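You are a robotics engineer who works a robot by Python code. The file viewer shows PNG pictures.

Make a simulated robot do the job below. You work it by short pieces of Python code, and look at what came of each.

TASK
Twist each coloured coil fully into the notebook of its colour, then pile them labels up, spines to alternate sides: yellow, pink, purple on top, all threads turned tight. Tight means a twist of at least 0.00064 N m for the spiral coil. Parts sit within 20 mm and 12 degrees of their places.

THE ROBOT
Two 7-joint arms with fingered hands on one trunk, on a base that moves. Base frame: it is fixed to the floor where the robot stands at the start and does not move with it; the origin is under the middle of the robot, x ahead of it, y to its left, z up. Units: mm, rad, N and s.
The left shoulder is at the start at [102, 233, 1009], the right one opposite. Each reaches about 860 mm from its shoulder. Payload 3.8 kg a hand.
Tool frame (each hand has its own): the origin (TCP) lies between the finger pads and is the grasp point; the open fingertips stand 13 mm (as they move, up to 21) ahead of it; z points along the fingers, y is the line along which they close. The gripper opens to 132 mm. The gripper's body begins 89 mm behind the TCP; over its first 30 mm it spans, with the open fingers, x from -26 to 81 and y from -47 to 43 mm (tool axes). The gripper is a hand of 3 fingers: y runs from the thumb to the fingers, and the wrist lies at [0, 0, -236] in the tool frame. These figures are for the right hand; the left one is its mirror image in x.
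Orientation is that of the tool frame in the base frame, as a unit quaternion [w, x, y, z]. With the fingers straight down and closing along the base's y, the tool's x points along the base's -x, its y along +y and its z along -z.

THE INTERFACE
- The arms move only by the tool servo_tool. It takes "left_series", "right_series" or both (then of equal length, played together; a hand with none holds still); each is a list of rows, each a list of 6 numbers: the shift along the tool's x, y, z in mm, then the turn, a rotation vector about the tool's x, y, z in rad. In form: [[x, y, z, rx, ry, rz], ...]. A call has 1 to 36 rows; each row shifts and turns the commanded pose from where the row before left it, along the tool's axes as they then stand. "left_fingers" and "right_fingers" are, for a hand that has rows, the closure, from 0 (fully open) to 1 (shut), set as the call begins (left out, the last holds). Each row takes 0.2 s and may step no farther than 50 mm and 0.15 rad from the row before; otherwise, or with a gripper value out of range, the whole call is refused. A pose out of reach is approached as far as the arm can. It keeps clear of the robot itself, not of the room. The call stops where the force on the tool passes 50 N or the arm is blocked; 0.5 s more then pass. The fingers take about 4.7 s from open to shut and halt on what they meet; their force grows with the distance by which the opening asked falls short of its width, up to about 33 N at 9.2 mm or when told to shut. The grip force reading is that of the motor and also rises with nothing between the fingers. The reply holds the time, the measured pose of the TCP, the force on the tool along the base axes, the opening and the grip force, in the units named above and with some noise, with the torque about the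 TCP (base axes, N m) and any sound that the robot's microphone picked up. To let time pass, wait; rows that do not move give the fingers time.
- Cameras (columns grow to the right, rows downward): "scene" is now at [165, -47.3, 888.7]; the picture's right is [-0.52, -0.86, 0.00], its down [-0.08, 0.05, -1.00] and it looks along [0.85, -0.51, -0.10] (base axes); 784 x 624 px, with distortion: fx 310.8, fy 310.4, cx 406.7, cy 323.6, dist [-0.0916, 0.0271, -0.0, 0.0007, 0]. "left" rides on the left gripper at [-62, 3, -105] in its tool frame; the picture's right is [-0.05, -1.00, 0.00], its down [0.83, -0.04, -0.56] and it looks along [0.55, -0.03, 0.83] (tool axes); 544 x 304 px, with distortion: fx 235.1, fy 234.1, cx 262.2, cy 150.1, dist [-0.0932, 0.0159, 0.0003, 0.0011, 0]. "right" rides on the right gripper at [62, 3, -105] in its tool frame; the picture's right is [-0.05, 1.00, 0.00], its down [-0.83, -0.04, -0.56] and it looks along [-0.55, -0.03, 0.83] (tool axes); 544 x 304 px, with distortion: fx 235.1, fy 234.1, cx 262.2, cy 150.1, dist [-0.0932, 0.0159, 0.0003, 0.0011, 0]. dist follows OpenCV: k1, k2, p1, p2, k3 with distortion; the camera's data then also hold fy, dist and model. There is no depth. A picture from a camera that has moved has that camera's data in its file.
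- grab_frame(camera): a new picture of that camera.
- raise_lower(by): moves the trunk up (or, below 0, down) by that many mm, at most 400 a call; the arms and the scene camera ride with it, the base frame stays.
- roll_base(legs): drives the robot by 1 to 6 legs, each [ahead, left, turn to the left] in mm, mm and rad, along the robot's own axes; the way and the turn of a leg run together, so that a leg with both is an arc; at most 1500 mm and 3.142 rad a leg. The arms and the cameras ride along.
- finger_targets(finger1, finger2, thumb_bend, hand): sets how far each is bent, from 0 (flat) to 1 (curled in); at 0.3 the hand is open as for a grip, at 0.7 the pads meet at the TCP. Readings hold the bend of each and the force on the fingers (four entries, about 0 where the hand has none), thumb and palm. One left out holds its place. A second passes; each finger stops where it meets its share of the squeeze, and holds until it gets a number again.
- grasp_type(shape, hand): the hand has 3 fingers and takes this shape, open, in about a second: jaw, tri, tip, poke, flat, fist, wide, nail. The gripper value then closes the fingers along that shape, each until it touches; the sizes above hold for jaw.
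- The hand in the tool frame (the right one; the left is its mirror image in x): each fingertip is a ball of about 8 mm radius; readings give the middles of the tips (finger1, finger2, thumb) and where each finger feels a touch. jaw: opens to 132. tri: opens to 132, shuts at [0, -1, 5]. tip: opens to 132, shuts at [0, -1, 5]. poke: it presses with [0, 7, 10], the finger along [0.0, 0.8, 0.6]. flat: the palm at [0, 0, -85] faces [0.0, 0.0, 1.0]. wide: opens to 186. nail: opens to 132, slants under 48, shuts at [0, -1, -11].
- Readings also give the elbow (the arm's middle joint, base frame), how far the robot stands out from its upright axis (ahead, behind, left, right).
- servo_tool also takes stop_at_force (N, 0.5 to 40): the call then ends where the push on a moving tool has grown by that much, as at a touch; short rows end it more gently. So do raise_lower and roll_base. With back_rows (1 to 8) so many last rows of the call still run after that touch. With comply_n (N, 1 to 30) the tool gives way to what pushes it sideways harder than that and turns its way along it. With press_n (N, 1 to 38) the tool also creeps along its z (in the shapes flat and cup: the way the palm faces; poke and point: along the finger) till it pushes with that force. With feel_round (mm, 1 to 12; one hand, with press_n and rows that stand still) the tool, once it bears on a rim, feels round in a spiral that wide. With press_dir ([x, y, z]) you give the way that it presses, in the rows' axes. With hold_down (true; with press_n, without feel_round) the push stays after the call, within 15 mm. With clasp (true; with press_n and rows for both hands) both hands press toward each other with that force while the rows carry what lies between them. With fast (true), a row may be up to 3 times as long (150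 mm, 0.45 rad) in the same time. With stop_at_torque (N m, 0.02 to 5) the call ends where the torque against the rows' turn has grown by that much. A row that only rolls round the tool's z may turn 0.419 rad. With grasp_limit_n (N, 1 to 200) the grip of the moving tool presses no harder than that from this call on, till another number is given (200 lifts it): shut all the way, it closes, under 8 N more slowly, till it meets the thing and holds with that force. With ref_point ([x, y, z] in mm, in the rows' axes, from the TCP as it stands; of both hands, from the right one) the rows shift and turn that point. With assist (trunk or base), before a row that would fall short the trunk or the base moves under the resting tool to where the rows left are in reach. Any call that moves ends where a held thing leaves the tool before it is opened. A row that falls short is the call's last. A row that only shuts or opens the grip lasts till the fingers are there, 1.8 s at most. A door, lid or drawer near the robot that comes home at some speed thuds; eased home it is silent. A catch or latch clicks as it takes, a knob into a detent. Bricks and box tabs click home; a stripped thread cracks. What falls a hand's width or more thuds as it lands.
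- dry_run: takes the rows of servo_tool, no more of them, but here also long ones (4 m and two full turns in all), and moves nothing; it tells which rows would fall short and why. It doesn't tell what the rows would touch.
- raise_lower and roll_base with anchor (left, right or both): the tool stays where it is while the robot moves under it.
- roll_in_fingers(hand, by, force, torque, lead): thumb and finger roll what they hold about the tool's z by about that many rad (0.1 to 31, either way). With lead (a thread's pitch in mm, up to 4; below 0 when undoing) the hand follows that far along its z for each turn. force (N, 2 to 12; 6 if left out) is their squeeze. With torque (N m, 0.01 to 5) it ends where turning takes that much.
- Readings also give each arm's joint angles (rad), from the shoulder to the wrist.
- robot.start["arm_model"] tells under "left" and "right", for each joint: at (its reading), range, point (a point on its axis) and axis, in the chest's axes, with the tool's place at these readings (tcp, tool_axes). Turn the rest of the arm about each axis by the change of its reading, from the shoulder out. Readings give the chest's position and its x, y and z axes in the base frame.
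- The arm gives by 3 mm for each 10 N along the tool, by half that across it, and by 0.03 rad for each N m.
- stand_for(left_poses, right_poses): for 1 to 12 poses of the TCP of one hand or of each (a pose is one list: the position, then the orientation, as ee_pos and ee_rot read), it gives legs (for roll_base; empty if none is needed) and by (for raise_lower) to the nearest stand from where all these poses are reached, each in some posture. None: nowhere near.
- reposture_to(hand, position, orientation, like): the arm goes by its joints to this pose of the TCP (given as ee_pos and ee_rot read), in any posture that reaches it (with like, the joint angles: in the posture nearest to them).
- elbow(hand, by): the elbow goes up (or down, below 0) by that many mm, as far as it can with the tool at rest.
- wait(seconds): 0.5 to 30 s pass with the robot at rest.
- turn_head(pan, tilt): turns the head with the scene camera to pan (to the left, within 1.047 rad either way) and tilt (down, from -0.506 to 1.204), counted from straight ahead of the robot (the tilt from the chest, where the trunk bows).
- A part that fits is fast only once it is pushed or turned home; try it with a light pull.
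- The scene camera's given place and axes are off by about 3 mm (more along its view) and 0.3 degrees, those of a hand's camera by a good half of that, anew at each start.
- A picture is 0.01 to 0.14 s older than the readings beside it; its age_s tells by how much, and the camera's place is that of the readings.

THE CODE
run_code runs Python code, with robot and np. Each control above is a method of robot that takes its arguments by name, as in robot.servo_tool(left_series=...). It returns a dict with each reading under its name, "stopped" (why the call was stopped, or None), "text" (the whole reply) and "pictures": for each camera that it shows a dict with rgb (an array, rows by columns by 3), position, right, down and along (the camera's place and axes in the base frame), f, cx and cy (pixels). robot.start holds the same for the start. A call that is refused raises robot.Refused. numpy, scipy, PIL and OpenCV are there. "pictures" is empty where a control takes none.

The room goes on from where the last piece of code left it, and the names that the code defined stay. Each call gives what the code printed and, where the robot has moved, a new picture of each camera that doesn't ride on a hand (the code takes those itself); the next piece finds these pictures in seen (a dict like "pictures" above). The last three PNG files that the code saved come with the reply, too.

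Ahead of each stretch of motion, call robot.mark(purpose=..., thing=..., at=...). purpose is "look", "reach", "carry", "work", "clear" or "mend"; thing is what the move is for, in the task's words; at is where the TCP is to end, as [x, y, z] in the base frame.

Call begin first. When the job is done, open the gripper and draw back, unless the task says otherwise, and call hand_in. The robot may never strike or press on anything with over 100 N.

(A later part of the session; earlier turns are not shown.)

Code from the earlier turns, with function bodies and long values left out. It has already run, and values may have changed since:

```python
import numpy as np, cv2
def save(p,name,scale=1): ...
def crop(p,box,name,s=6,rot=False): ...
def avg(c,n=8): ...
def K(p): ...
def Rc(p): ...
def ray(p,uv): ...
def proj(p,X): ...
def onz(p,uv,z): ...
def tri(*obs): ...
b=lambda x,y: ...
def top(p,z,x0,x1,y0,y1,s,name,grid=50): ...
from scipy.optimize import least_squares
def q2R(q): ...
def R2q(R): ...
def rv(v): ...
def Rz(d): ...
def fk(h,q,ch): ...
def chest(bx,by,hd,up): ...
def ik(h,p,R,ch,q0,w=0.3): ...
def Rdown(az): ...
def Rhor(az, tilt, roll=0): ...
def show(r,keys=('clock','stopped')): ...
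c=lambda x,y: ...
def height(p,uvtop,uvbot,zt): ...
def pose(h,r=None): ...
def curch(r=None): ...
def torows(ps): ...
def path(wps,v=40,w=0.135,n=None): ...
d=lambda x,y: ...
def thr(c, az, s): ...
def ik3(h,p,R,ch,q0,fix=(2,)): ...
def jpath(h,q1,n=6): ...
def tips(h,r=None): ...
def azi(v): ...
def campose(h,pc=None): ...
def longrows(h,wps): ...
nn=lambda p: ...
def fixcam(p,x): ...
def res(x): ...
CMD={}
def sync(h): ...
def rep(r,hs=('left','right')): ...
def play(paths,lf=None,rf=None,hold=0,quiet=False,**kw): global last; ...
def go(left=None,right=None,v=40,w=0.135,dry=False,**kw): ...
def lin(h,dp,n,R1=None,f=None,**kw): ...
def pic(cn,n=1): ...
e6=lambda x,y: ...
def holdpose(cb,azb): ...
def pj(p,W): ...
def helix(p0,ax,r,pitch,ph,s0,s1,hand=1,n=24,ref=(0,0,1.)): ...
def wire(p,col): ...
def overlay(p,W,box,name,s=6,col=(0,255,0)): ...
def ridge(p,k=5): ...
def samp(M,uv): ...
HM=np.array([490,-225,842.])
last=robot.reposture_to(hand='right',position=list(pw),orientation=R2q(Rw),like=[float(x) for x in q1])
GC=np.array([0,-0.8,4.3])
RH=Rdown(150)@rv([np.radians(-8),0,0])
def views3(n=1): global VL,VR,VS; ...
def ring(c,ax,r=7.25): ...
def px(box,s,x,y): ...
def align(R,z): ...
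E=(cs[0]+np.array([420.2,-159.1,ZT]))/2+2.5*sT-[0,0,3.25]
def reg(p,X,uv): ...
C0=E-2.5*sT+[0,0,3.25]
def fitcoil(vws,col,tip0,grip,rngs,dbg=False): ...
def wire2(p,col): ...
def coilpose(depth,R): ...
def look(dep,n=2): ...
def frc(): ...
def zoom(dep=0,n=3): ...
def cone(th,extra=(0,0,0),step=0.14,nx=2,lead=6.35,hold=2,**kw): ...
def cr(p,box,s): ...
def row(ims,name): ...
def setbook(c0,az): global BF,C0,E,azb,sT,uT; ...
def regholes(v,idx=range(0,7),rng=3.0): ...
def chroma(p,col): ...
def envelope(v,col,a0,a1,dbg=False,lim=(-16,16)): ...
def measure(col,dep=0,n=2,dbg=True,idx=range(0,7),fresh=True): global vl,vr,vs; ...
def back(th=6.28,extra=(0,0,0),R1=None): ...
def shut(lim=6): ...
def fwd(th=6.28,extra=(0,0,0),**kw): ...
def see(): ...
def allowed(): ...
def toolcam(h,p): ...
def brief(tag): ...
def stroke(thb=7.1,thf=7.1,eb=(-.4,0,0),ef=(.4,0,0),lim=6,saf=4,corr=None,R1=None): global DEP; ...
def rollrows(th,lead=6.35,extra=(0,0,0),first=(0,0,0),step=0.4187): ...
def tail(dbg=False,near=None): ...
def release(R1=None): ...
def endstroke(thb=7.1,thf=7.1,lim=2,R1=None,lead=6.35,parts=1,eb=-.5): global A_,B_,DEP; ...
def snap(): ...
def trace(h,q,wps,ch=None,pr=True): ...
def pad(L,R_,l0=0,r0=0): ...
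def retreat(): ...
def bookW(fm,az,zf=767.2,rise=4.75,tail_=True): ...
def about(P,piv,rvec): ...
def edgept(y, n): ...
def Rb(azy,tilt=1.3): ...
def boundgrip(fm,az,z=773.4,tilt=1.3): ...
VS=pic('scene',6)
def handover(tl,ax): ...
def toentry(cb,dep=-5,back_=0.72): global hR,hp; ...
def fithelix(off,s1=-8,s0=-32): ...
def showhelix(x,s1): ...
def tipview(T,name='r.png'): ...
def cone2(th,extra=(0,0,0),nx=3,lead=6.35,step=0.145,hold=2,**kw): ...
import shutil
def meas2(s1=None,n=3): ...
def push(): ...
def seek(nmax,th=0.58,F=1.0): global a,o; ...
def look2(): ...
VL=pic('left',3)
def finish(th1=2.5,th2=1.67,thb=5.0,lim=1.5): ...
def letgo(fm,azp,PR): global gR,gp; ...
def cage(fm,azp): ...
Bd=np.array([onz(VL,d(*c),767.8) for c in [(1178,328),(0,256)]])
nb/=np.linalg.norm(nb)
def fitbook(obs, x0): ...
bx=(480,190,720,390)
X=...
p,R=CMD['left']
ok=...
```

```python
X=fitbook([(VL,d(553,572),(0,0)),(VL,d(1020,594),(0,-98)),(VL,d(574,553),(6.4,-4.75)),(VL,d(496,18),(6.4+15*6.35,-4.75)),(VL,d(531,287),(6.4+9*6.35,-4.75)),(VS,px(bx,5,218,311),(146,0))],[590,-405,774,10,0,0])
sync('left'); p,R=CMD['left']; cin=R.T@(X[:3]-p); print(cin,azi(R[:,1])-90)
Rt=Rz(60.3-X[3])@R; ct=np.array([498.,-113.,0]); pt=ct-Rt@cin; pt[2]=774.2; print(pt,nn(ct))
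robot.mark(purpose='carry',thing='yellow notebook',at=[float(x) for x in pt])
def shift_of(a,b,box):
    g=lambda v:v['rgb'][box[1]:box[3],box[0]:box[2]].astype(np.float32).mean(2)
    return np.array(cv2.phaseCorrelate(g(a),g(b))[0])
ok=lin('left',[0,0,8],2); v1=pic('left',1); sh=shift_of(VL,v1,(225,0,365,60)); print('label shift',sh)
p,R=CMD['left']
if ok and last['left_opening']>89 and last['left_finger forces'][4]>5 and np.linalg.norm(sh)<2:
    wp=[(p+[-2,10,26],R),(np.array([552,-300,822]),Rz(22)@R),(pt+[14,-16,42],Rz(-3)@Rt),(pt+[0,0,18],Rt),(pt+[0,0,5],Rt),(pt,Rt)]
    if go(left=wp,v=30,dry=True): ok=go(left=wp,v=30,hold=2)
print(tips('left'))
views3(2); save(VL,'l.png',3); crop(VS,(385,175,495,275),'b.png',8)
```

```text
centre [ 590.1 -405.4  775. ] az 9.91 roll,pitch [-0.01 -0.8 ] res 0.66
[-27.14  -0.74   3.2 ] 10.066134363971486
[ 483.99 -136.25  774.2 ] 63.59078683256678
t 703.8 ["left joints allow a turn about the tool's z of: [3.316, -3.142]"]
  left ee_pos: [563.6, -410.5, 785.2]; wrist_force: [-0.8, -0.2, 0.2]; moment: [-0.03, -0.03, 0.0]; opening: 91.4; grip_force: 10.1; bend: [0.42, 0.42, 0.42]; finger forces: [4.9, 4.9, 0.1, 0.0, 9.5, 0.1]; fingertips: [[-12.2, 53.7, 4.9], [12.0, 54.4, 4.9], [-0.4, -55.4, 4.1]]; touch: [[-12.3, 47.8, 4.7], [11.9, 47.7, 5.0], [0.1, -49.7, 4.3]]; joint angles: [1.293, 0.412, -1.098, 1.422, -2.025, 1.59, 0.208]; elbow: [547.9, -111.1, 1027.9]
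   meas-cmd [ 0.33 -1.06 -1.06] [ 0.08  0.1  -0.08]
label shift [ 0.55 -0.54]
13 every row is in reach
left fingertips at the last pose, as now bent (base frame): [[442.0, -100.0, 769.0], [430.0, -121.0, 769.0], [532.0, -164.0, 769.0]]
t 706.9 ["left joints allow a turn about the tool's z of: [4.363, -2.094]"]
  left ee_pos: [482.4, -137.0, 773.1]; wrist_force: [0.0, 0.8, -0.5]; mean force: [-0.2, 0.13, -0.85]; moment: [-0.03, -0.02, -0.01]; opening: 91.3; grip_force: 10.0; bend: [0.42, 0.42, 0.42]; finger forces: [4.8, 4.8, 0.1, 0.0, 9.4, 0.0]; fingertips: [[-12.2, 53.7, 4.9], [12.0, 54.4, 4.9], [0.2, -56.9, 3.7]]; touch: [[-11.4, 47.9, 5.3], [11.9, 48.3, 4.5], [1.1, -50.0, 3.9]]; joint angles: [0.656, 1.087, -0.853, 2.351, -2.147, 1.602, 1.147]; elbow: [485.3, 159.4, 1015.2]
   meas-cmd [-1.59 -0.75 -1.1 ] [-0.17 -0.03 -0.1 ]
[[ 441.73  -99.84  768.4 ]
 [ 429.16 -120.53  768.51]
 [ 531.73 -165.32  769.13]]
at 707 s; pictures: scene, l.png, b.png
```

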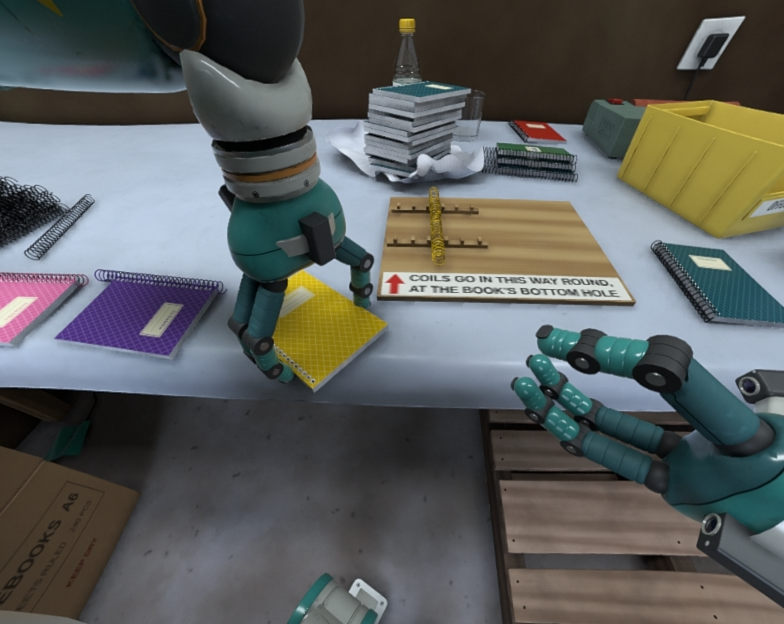

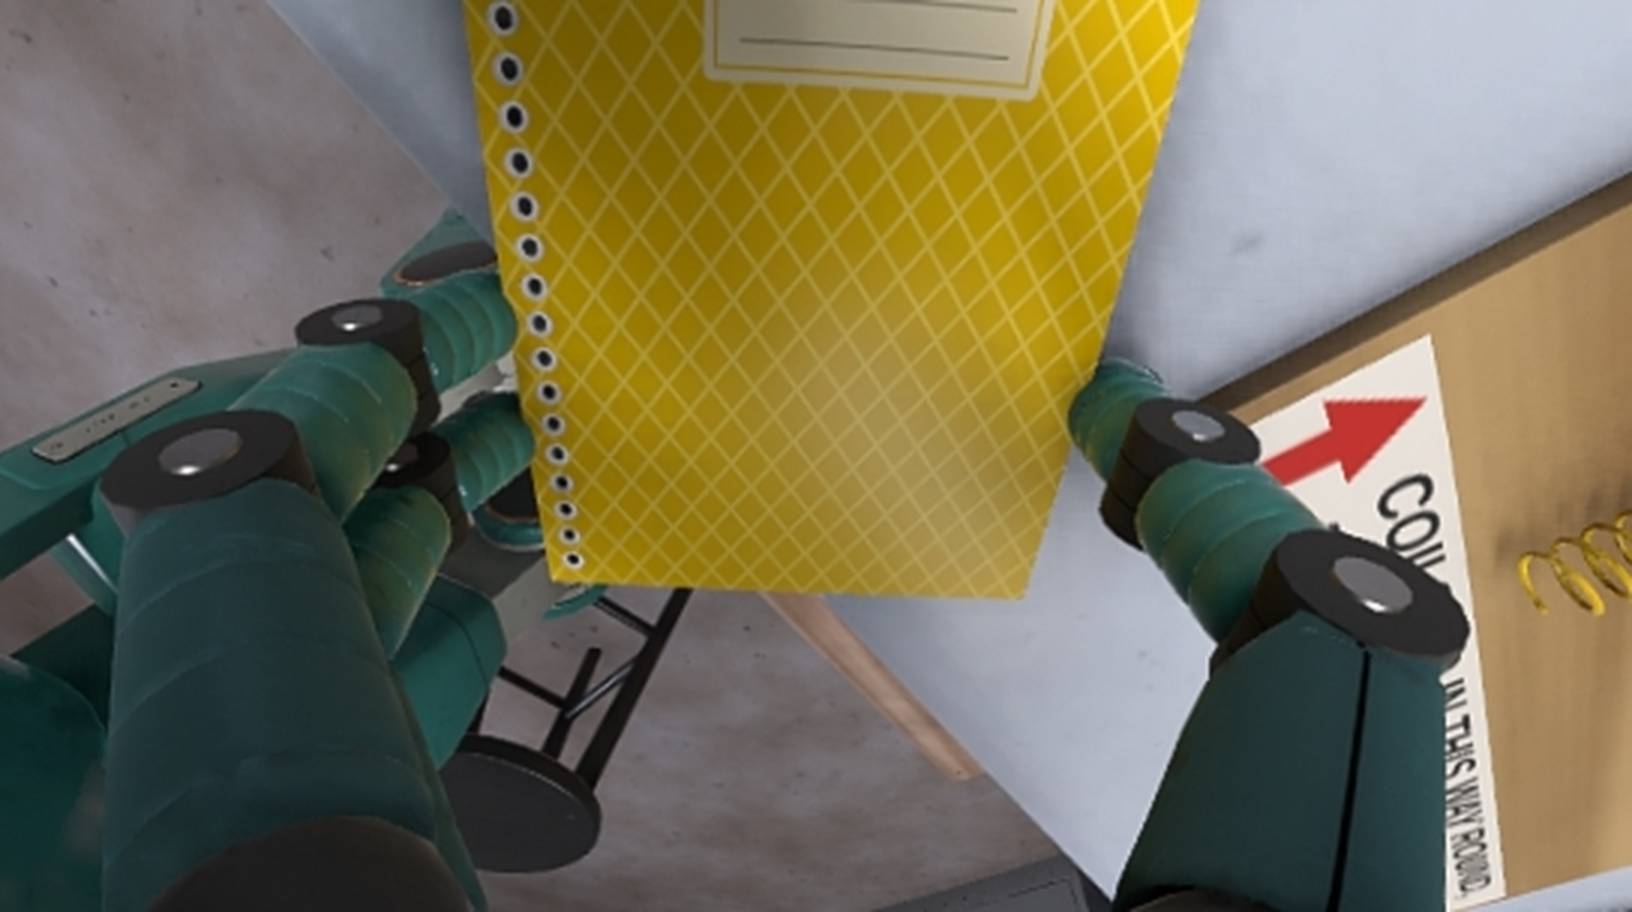

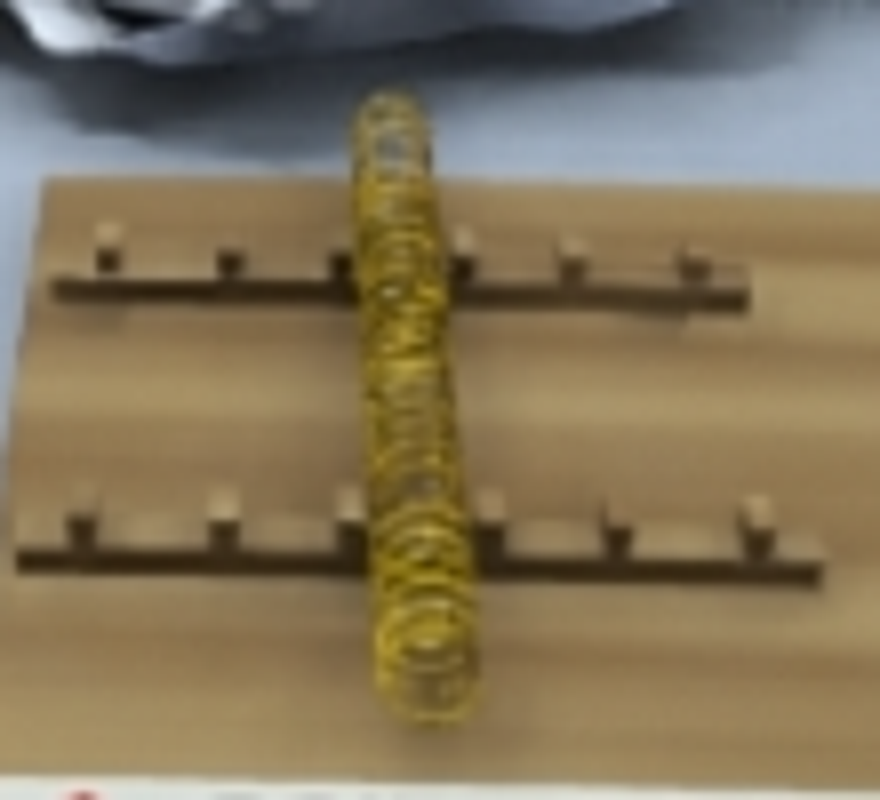

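```python
bx=(385,175,495,275); COL='yellow'
n_,f_=onz(VS,px(bx,8,427,686),781.8),onz(VS,px(bx,8,390,127),781.8); print(n_,f_,azi(f_-n_),np.linalg.norm(f_-n_),tri((VL,d(1535,582)),(VS,px(bx,8,427,686))))
cc=(n_+f_)/2; azc=azi(f_-n_); RC=Rdown(azc+90)@rv([np.radians(-5),0,0]); gc=cc-RC@GC+[0,0.4,0.5]; print(gc)
robot.mark(purpose='clear',thing='yellow notebook',at=[484,-136,792])
ok=lin('left',[0,0,-0.5],1,f=0.455,hold=1,grasp_limit_n=8)
if ok and np.linalg.norm(last['left_wrist_force'])<5 and abs(azc-9)<2:
    robot.mark(purpose='reach',thing='yellow coil',at=[float(x) for x in gc])
    p,R=CMD['left']; ok=lin('left',[0,0,16],2,quiet=True)
    ok=ok and go(left=[(np.array([535,-152,824]),Rdown(138)),(gc+[-14,2,36],RC),(gc+[0,0,25],RC)],lf=0.86,v=30)
views3(3); VS_YE=VS; overlay(VL,[np.array([n_,f_]),ring(n_,f_-n_),ring(cc,f_-n_),ring(f_,f_-n_)],(0,0,544,304),'l.png',3); crop(VS,(225,255,395,395),'c.png',7)
```

```text
[ 605.22 -240.22  781.8 ] [ 787.19 -211.54  781.8 ] 8.957905844397214 184.21262001037857 (array([ 604.72, -240.11,  781.03]), [0.9, 0.9])
[ 696.14 -225.06  786.65]
t 708.1 ["left joints allow a turn about the tool's z of: [4.363, -2.094]"]
  left ee_pos: [482.6, -136.7, 772.6]; wrist_force: [0.4, 0.3, -0.3]; moment: [-0.04, -0.04, 0.02]; opening: 100.2; grip_force: 0.0; bend: [0.4, 0.4, 0.4]; finger forces: [0.0, 0.0, 0.0, 0.0, 0.1, 0.1]; fingertips: [[-12.1, 58.0, 6.2], [12.2, 57.7, 5.8], [0.4, -60.5, 4.4]]; joint angles: [0.656, 1.087, -0.853, 2.349, -2.149, 1.602, 1.147]; elbow: [485.3, 159.4, 1015.2]
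   meas-cmd [-1.39 -0.45 -1.1 ] [-0.02 -0.07 -0.1 ]
t 711.4 ["left joints allow a turn about the tool's z of: [2.793, -3.491]"]
  left ee_pos: [694.7, -225.9, 809.9]; wrist_force: [-0.3, 0.8, 0.1]; moment: [-0.01, 0.02, 0.02]; opening: 26.9; grip_force: 0.1; bend: [0.62, 0.62, 0.62]; finger forces: [0.1, 0.0, 0.0, 0.0, 0.1, 0.0]; fingertips: [[-11.8, 21.0, 4.8], [11.9, 21.4, 5.4], [-0.5, -22.0, 3.9]]; joint angles: [1.197, 0.838, -0.967, 1.468, -1.918, 1.635, -0.192]; elbow: [567.1, 20.1, 1059.2]
   meas-cmd [-1.44 -0.84 -1.75] [ 0.18 -0.05  0.34]
at 711 s; pictures: scene, l.png, c.png
```

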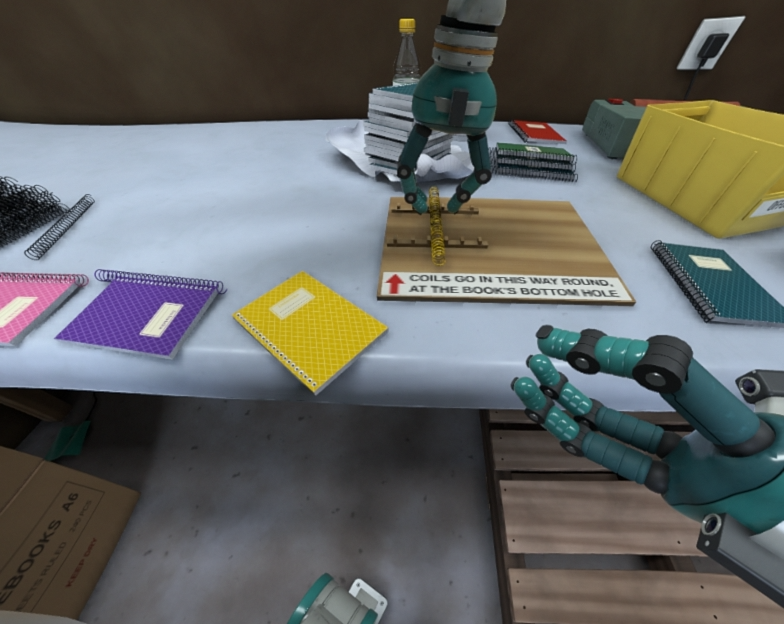

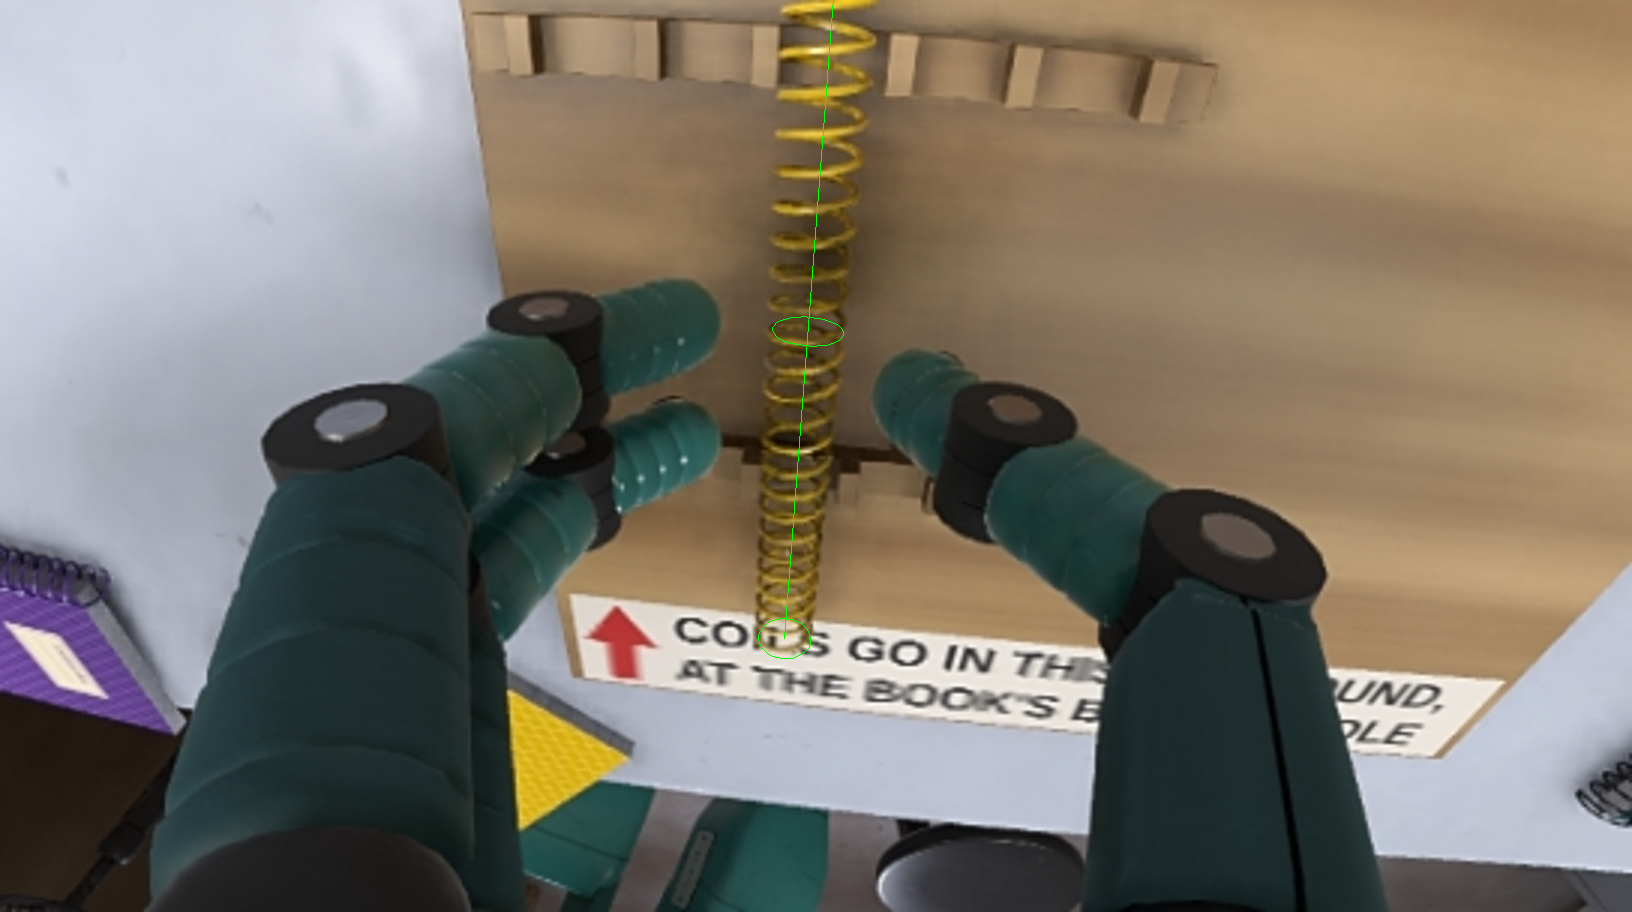

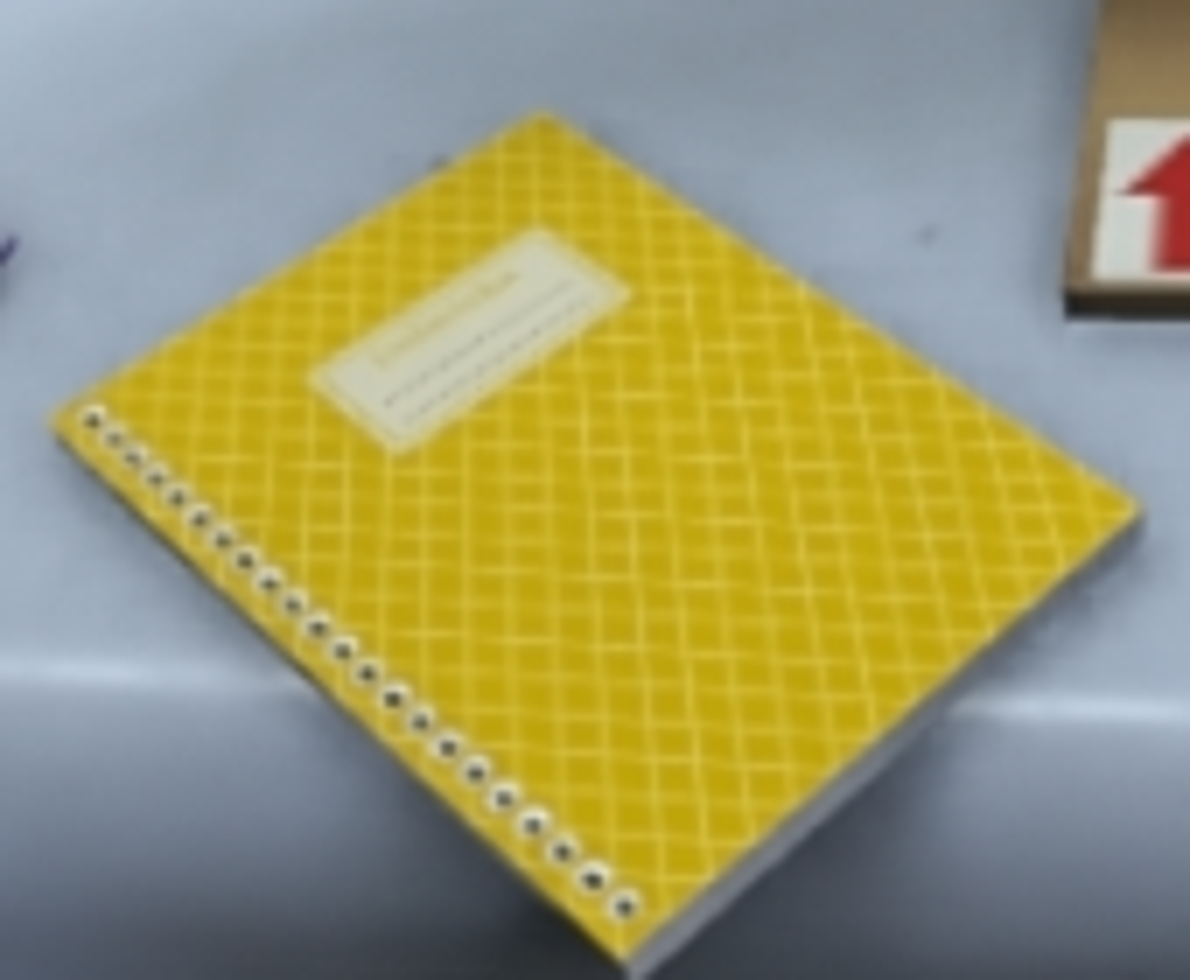

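```python
bx=(225,255,395,395)
BK=np.array([onz(VS_YE,px(bx,7,*c),767.2) for c in [(625,962),(1143,510),(541,108),(46,421)]]); az_=(azi(BK[3]-BK[0])+azi(BK[2]-BK[1]))/2
h1,h22=onz(VS_YE,px(bx,7,625,906),767.2),onz(VS_YE,px(bx,7,93,419),767.2)
print(BK,BK.mean(0),az_,azi(h22-h1),np.linalg.norm(h22-h1)); setbook(h1+Rz(az_)@[-6.4,4.75,0],az_); print(C0,E,nn(E))
sync('left'); p,R=CMD['left']
ok=play({'left':[(p,R)]+[(gc+[0,0,dz],RC) for dz in (19,11,4,0)]},hold=1)
if ok and max(last['left_finger forces'])<1:
    ok=lin('left',[0,0,0],1,f=1.0,grasp_limit_n=8)
    if ok and last['left_finger forces'][4]>3:
        robot.mark(purpose='carry',thing='yellow coil',at=[float(x) for x in HM-RH@GC])
        p,R=CMD['left']; wp=[(p+[0,0,22],R),(np.array([630,-225,834]),Rdown(116)@rv([np.radians(-6),0,0])),(HM-RH@GC,RH)]
        if go(left=wp,v=30,dry=True): ok=go(left=wp,v=30,hold=1)
views3(3); sync('left'); sync('right'); p,R=CMD['left']; ax=-R[:,0]; tl=p+R@[89.5,-.4,4.3]
Wc=[ring(tl,ax),ring(tl+178*ax,ax),np.array([tl,tl+92*ax,tl+178*ax])]
row([overlay(VL,Wc,(235,190,285,260),None,8),overlay(VR,Wc,(235,70,285,145),None,8),overlay(VS,Wc,(465,305,535,375),None,8)],'a.png')
overlay(VS,Wc,(310,215,530,375),'b.png',5); print(tl)
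```

```text
[[ 418.55 -154.4   767.2 ]
 [ 503.48 -201.76  767.2 ]
 [ 575.34  -75.46  767.2 ]
 [ 489.52  -28.2   767.2 ]] [ 496.72 -114.96  767.2 ] 60.505216920232684 60.64349793062441 132.88765383105587
[ 418.88 -154.66  767.2 ] [ 416.7  -153.42  763.95] -22.498695580343224
t 712.6 ["left joints allow a turn about the tool's z of: [2.793, -3.491]"]
  left ee_pos: [694.5, -222.4, 786.0]; wrist_force: [-0.8, 0.4, -0.6]; moment: [-0.03, 0.02, -0.01]; opening: 26.9; grip_force: 0.1; bend: [0.62, 0.62, 0.62]; finger forces: [0.1, 0.0, 0.0, 0.1, 0.1, 0.1]; fingertips: [[-11.8, 21.0, 4.8], [11.9, 21.4, 5.4], [-0.5, -22.0, 3.9]]; joint angles: [1.164, 0.826, -0.984, 1.442, -1.944, 1.581, -0.218]; elbow: [565.8, 25.7, 1052.9]
   meas-cmd [-1.64  2.66 -0.65] [-0.27 -0.17 -0.24]
t 714.3 ["left joints allow a turn about the tool's z of: [2.793, -3.491]"]
  left ee_pos: [694.5, -222.3, 786.1]; wrist_force: [-0.3, 0.0, 0.6]; mean force: [-0.23, -0.04, 0.02]; moment: [0.0, -0.01, 0.01]; opening: 11.8; grip_force: 8.2; bend: [0.68, 0.68, 0.65]; finger forces: [4.1, 3.9, 0.0, 0.0, 7.9, 0.0]; fingertips: [[-12.0, 10.7, 5.3], [12.4, 10.7, 6.0], [-0.5, -16.6, 3.8]]; touch: [[-11.8, 4.9, 4.7], [12.2, 4.8, 5.1], [-1.3, -10.9, 5.0]]; joint angles: [1.164, 0.826, -0.984, 1.442, -1.944, 1.581, -0.218]; elbow: [565.8, 25.7, 1052.9]
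   meas-cmd [-1.64  2.76 -0.55] [-0.27 -0.17 -0.24]
9 every row is in reach
left fingertips at the last pose, as now bent (base frame): [[486.0, -207.0, 843.0], [474.0, -228.0, 843.0], [504.0, -231.0, 840.0]]
t 716.9 ["left joints allow a turn about the tool's z of: [4.189, -1.745]"]
  left ee_pos: [489.3, -224.5, 846.7]; wrist_force: [0.2, 0.1, 0.1]; moment: [-0.04, -0.02, -0.03]; opening: 11.7; grip_force: 8.2; bend: [0.68, 0.68, 0.65]; finger forces: [4.0, 3.7, 0.0, 0.0, 7.8, 0.0]; fingertips: [[-12.0, 10.7, 5.3], [12.4, 10.7, 6.0], [-0.5, -16.6, 3.8]]; touch: [[-12.3, 5.2, 4.5], [12.0, 5.0, 4.8], [-0.2, -11.3, 4.1]]; joint angles: [1.093, 0.901, -0.963, 2.166, -1.778, 1.745, 1.288]; elbow: [559.3, 54.6, 1048.3]
   meas-cmd [-0.53  0.4   0.33] [-0.19  0.2  -0.38]
[ 443.56 -302.24  842.8 ]
at 717 s; pictures: scene, a.png, b.png
```

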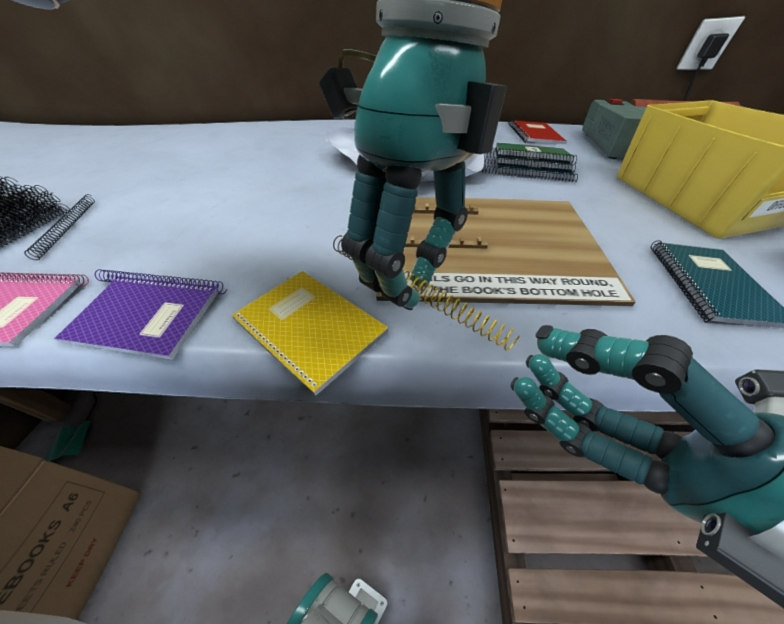

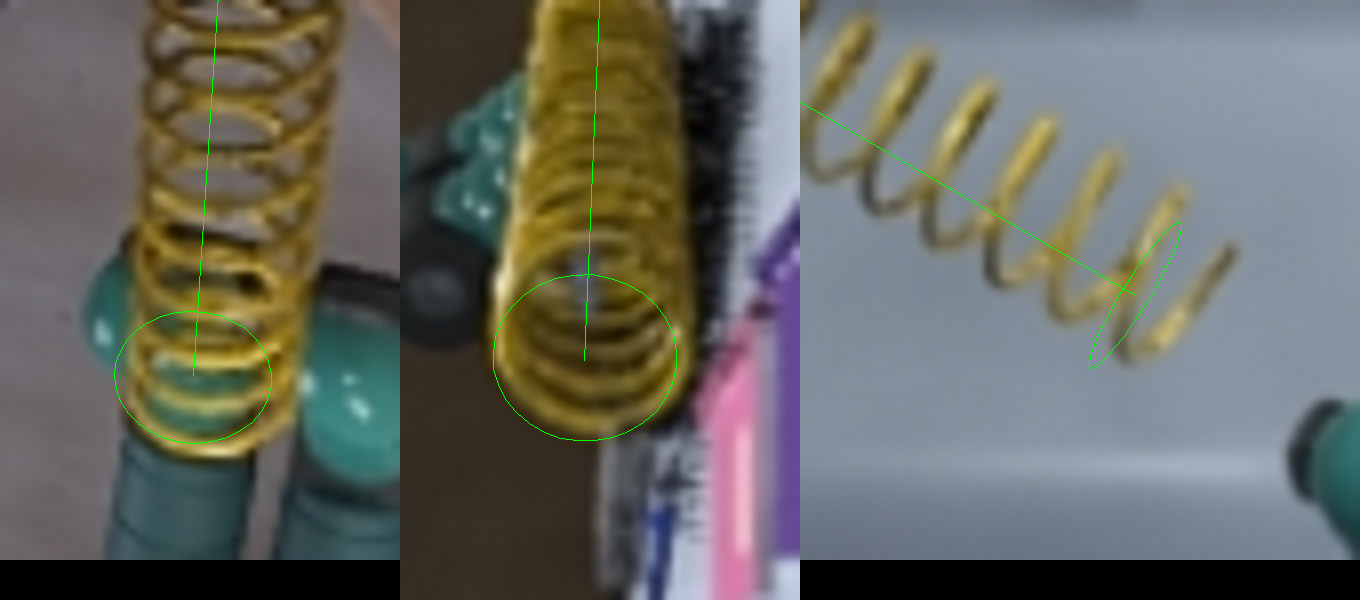

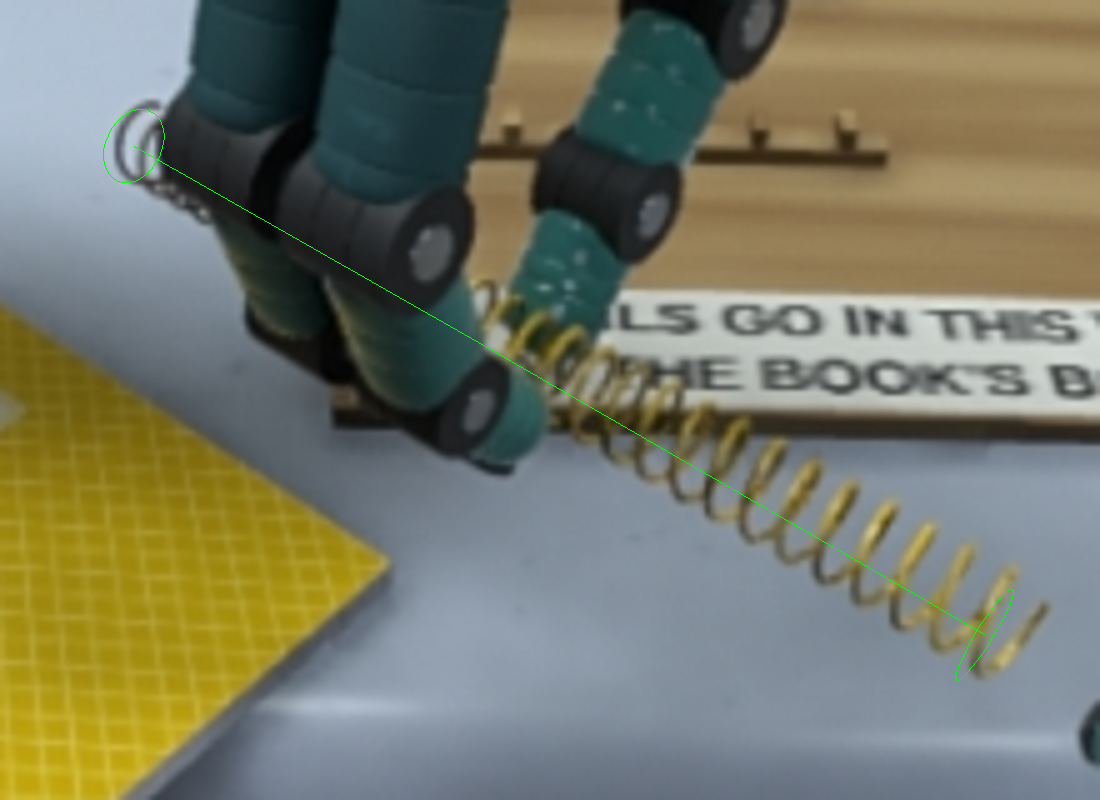

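```python
tl2,e=tri((VL,(261.1,238)),(VR,(259.1,112.6)),(VS,(511,341.1))); print(tl2,e,R.T@(tl2-p))
ok=max(e)<1.5 and np.linalg.norm(tl2-tl)<6 and handover(tl2,ax)
if ok:
    robot.mark(purpose='clear',thing='yellow coil',at=[float(x) for x in CMD['left'][0]+[0,0,26]])
    p,R=CMD['left']; ok=play({'left':[(p,R),(p,R),(p+[0,0,4],R),(p+[2,3,15],R),(p+[4,7,26],R)]},lf=0.47)
TIP=np.array([0,0.5,178.8]); v=tipview(TIP)
```

```text
[ 444.42 -305.24  842.32] [0.4, 0.3, 0.4] [91.65 -2.71  4.47]
t 718.0 ["right joints allow a turn about the tool's z of: [6.283, -1.396]"]
  right ee_pos: [446.5, -301.2, 845.4]; wrist_force: [-1.2, -0.4, 0.7]; moment: [-0.02, -0.01, -0.02]; opening: 28.9; grip_force: 0.0; bend: [0.61, 0.61, 0.61]; finger forces: [0.0, 0.0, 0.0, 0.0, 0.0, 0.0]; fingertips: [[11.7, 22.7, 6.0], [-11.9, 23.2, 5.3], [-0.7, -24.3, 4.4]]; joint angles: [0.344, 0.604, -0.761, 1.881, -1.007, 0.555, -1.789]; elbow: [57.9, -629.8, 886.3]
   meas-cmd [1.28 1.95 0.41] [ 0.14 -0.04 -0.12]
t 719.5 ["right joints allow a turn about the tool's z of: [6.283, -1.396]"]
  right ee_pos: [446.5, -301.0, 845.3]; wrist_force: [1.2, 0.8, -0.8]; mean force: [-0.08, 0.08, 0.05]; moment: [-0.01, -0.01, 0.0]; opening: 7.2; grip_force: 8.6; bend: [0.69, 0.67, 0.68]; finger forces: [4.5, 5.1, 0.0, 0.0, 6.8, 0.0]; fingertips: [[12.8, 9.0, 4.9], [-11.9, 12.9, 4.5], [0.1, -11.3, 3.9]]; touch: [[6.7, 8.2, 5.6], [-7.6, 9.1, 5.3], [-1.1, -4.4, 3.6]]; joint angles: [0.344, 0.604, -0.763, 1.881, -1.007, 0.555, -1.789]; elbow: [56.6, -631.7, 884.2]
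   meas-cmd [1.28 2.15 0.31] [ 0.14 -0.04 -0.12]
t 719.5 ["right joints allow a turn about the tool's z of: [6.283, -1.396]"]
  left ee_pos: [489.4, -224.6, 846.7]; wrist_force: [-0.5, -0.3, -0.1]; mean force: [-0.02, 0.24, -0.2]; moment: [-0.01, 0.0, 0.01]; opening: 11.7; grip_force: 8.3; bend: [0.68, 0.68, 0.65]; finger forces: [3.9, 4.0, 0.0, 0.0, 7.9, 0.1]; fingertips: [[-12.0, 10.7, 5.3], [12.4, 10.7, 6.0], [-0.5, -16.6, 3.8]]; touch: [[-11.1, 5.6, 4.7], [12.2, 4.8, 5.0], [0.0, -12.1, 4.1]]; joint angles: [1.091, 0.901, -0.965, 2.166, -1.778, 1.744, 1.286]; elbow: [558.8, 53.2, 1053.0]
   meas-cmd [ 0.38  0.53 -0.01] [ 0.1   0.06 -0.1 ]
t 722.2 ["left joints allow a turn about the tool's z of: [4.189, -1.745]"]
  left ee_pos: [494.1, -217.6, 872.8]; wrist_force: [-0.2, 0.2, -0.6]; moment: [-0.05, 0.0, 0.01]; opening: 97.8; grip_force: 0.0; bend: [0.4, 0.4, 0.4]; finger forces: [0.1, 0.0, 0.0, 0.0, 0.0, 0.0]; fingertips: [[-12.5, 57.0, 5.2], [12.5, 56.7, 5.4], [-0.4, -59.2, 6.3]]; joint angles: [1.169, 0.972, -0.976, 2.197, -1.684, 1.721, 1.3]; elbow: [569.0, 59.5, 1082.3]
   meas-cmd [1.08 0.53 0.09] [-0.14  0.04  0.17]
tail [-0.62  3.66] 0.10329115229475326
at 722 s; pictures: scene, r.png
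```

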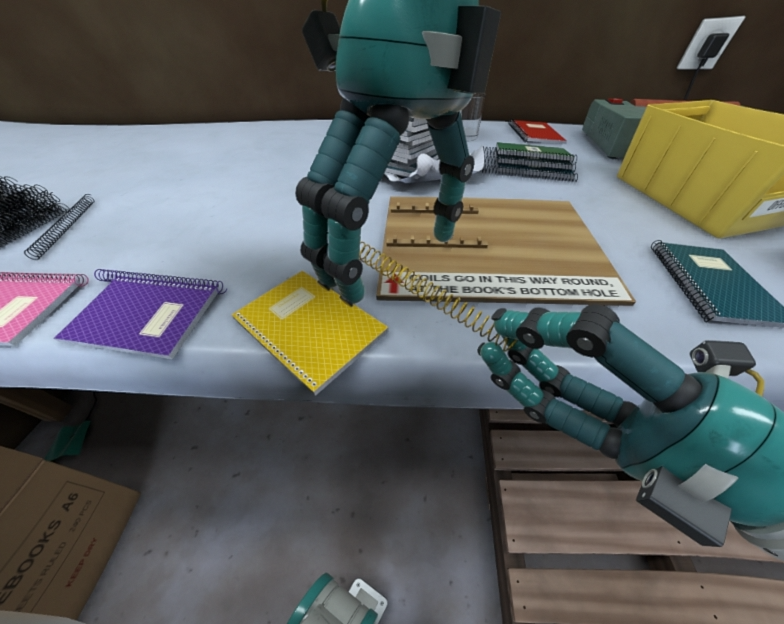

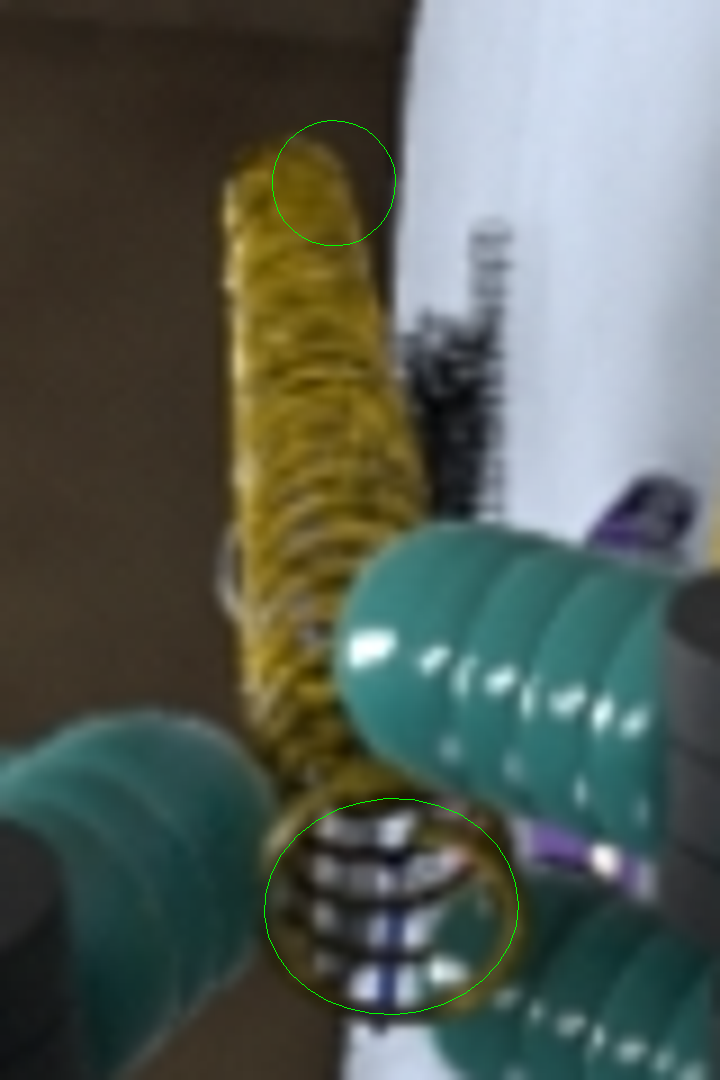

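```python
def tipat(v,cx,cy,z=176.8):
    o,dd=ray(v,(225+cx/9-.5,40+cy/9-.5)); T=o+dd*(z-1.5-o[2])/dd[2]; T[2]=z; return T
TIP=tipat(v,287,200); G0=np.array([-0.6,3.7,-3.]); print(TIP)
ok=toentry(BK.mean(0),dep=-4.5,back_=0.78)
if ok: o,a=meas2(-1.55); save(VL,'l.png',2); v=tipview(TIP); shutil.copy('b.png','c.png'); shutil.copy('a.png','d.png')
```

```text
[ -1.26  -5.64 176.8 ]
[ 58.  61.  50.  39.  38.  48.  67.  89. 109. 106. 101.  93.  86.  81.] every row is in reach
left fingertips at the last pose, as now bent (base frame): [[557.0, -79.0, 778.0], [536.0, -69.0, 779.0], [497.0, -179.0, 778.0]]
right fingertips at the last pose, as now bent (base frame): [[341.0, -314.0, 770.0], [330.0, -308.0, 749.0], [320.0, -302.0, 773.0]]
t 725.2 ["left joints allow a turn about the tool's z of: [2.618, -3.665]", "right joints allow a turn about the tool's z of: [6.283, -0.175]"]
  left ee_pos: [522.7, -124.5, 781.6]; wrist_force: [0.2, 0.6, -0.6]; moment: [-0.01, -0.04, -0.01]; opening: 97.8; grip_force: 0.1; bend: [0.4, 0.4, 0.4]; finger forces: [0.0, 0.0, 0.1, 0.0, 0.1, 0.0]; fingertips: [[-12.5, 57.0, 5.2], [12.5, 56.7, 5.4], [-0.4, -59.2, 6.3]]; joint angles: [0.935, 1.246, -1.101, 2.236, -1.943, 1.401, -0.396]; elbow: [523.2, 160.1, 1087.2]
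   meas-cmd [ 1.11  3.37 -1.7 ] [-0.26 -0.16  0.31]
  right ee_pos: [325.7, -311.4, 766.0]; wrist_force: [-0.3, 0.4, 0.0]; moment: [-0.01, 0.0, -0.01]; opening: 5.3; grip_force: 5.9; bend: [0.69, 0.67, 0.68]; finger forces: [4.4, 5.2, 0.0, 0.0, 5.2, 0.0]; fingertips: [[11.8, 8.9, 5.2], [-12.7, 12.0, 4.8], [0.1, -11.3, 3.9]]; touch: [[5.7, 8.5, 5.1], [-6.2, 8.2, 4.4], [-1.0, -6.0, 3.2]]; joint angles: [-0.106, 0.517, -0.562, 1.857, -1.101, 0.833, -2.85]; elbow: [-76.7, -558.3, 880.3]
   meas-cmd [ 0.33 -1.27  0.3 ] [-0.04 -0.25 -0.09]
t 726.6 ["left joints allow a turn about the tool's z of: [2.618, -3.665]"]
  left ee_pos: [522.1, -126.2, 780.5]; wrist_force: [-1.0, -0.1, 6.1]; mean force: [-0.47, 0.09, 8.15]; still pressing with: 7; moment: [0.13, -0.15, 0.04]; opening: 98.9; grip_force: 0.0; bend: [0.4, 0.4, 0.4]; finger forces: [4.6, 0.1, 0.0, 0.1, 2.2, 0.0]; fingertips: [[-12.4, 57.8, 4.8], [12.5, 56.7, 5.4], [-0.2, -57.9, 3.5]]; touch: [[-16.0, 62.3, 14.2], -, [-5.1, -63.5, 13.6]]; joint angles: [0.934, 1.239, -1.105, 2.236, -1.955, 1.405, -0.391]; elbow: [523.5, 158.0, 1088.4]
   meas-cmd [-0.41 -0.19 -0.28] [-0.01 -0.07 -0.01]
book shift L [ 1.84 -0.85] S [-0.34  0.15] coil off (s,z) [-2.41 -3.06]
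off [-2.48 -3.24] axial -2.26
tail [-1.38  3.08] 0.14386004583257433
at 727 s; pictures: scene, r.png, c.png, d.png
```

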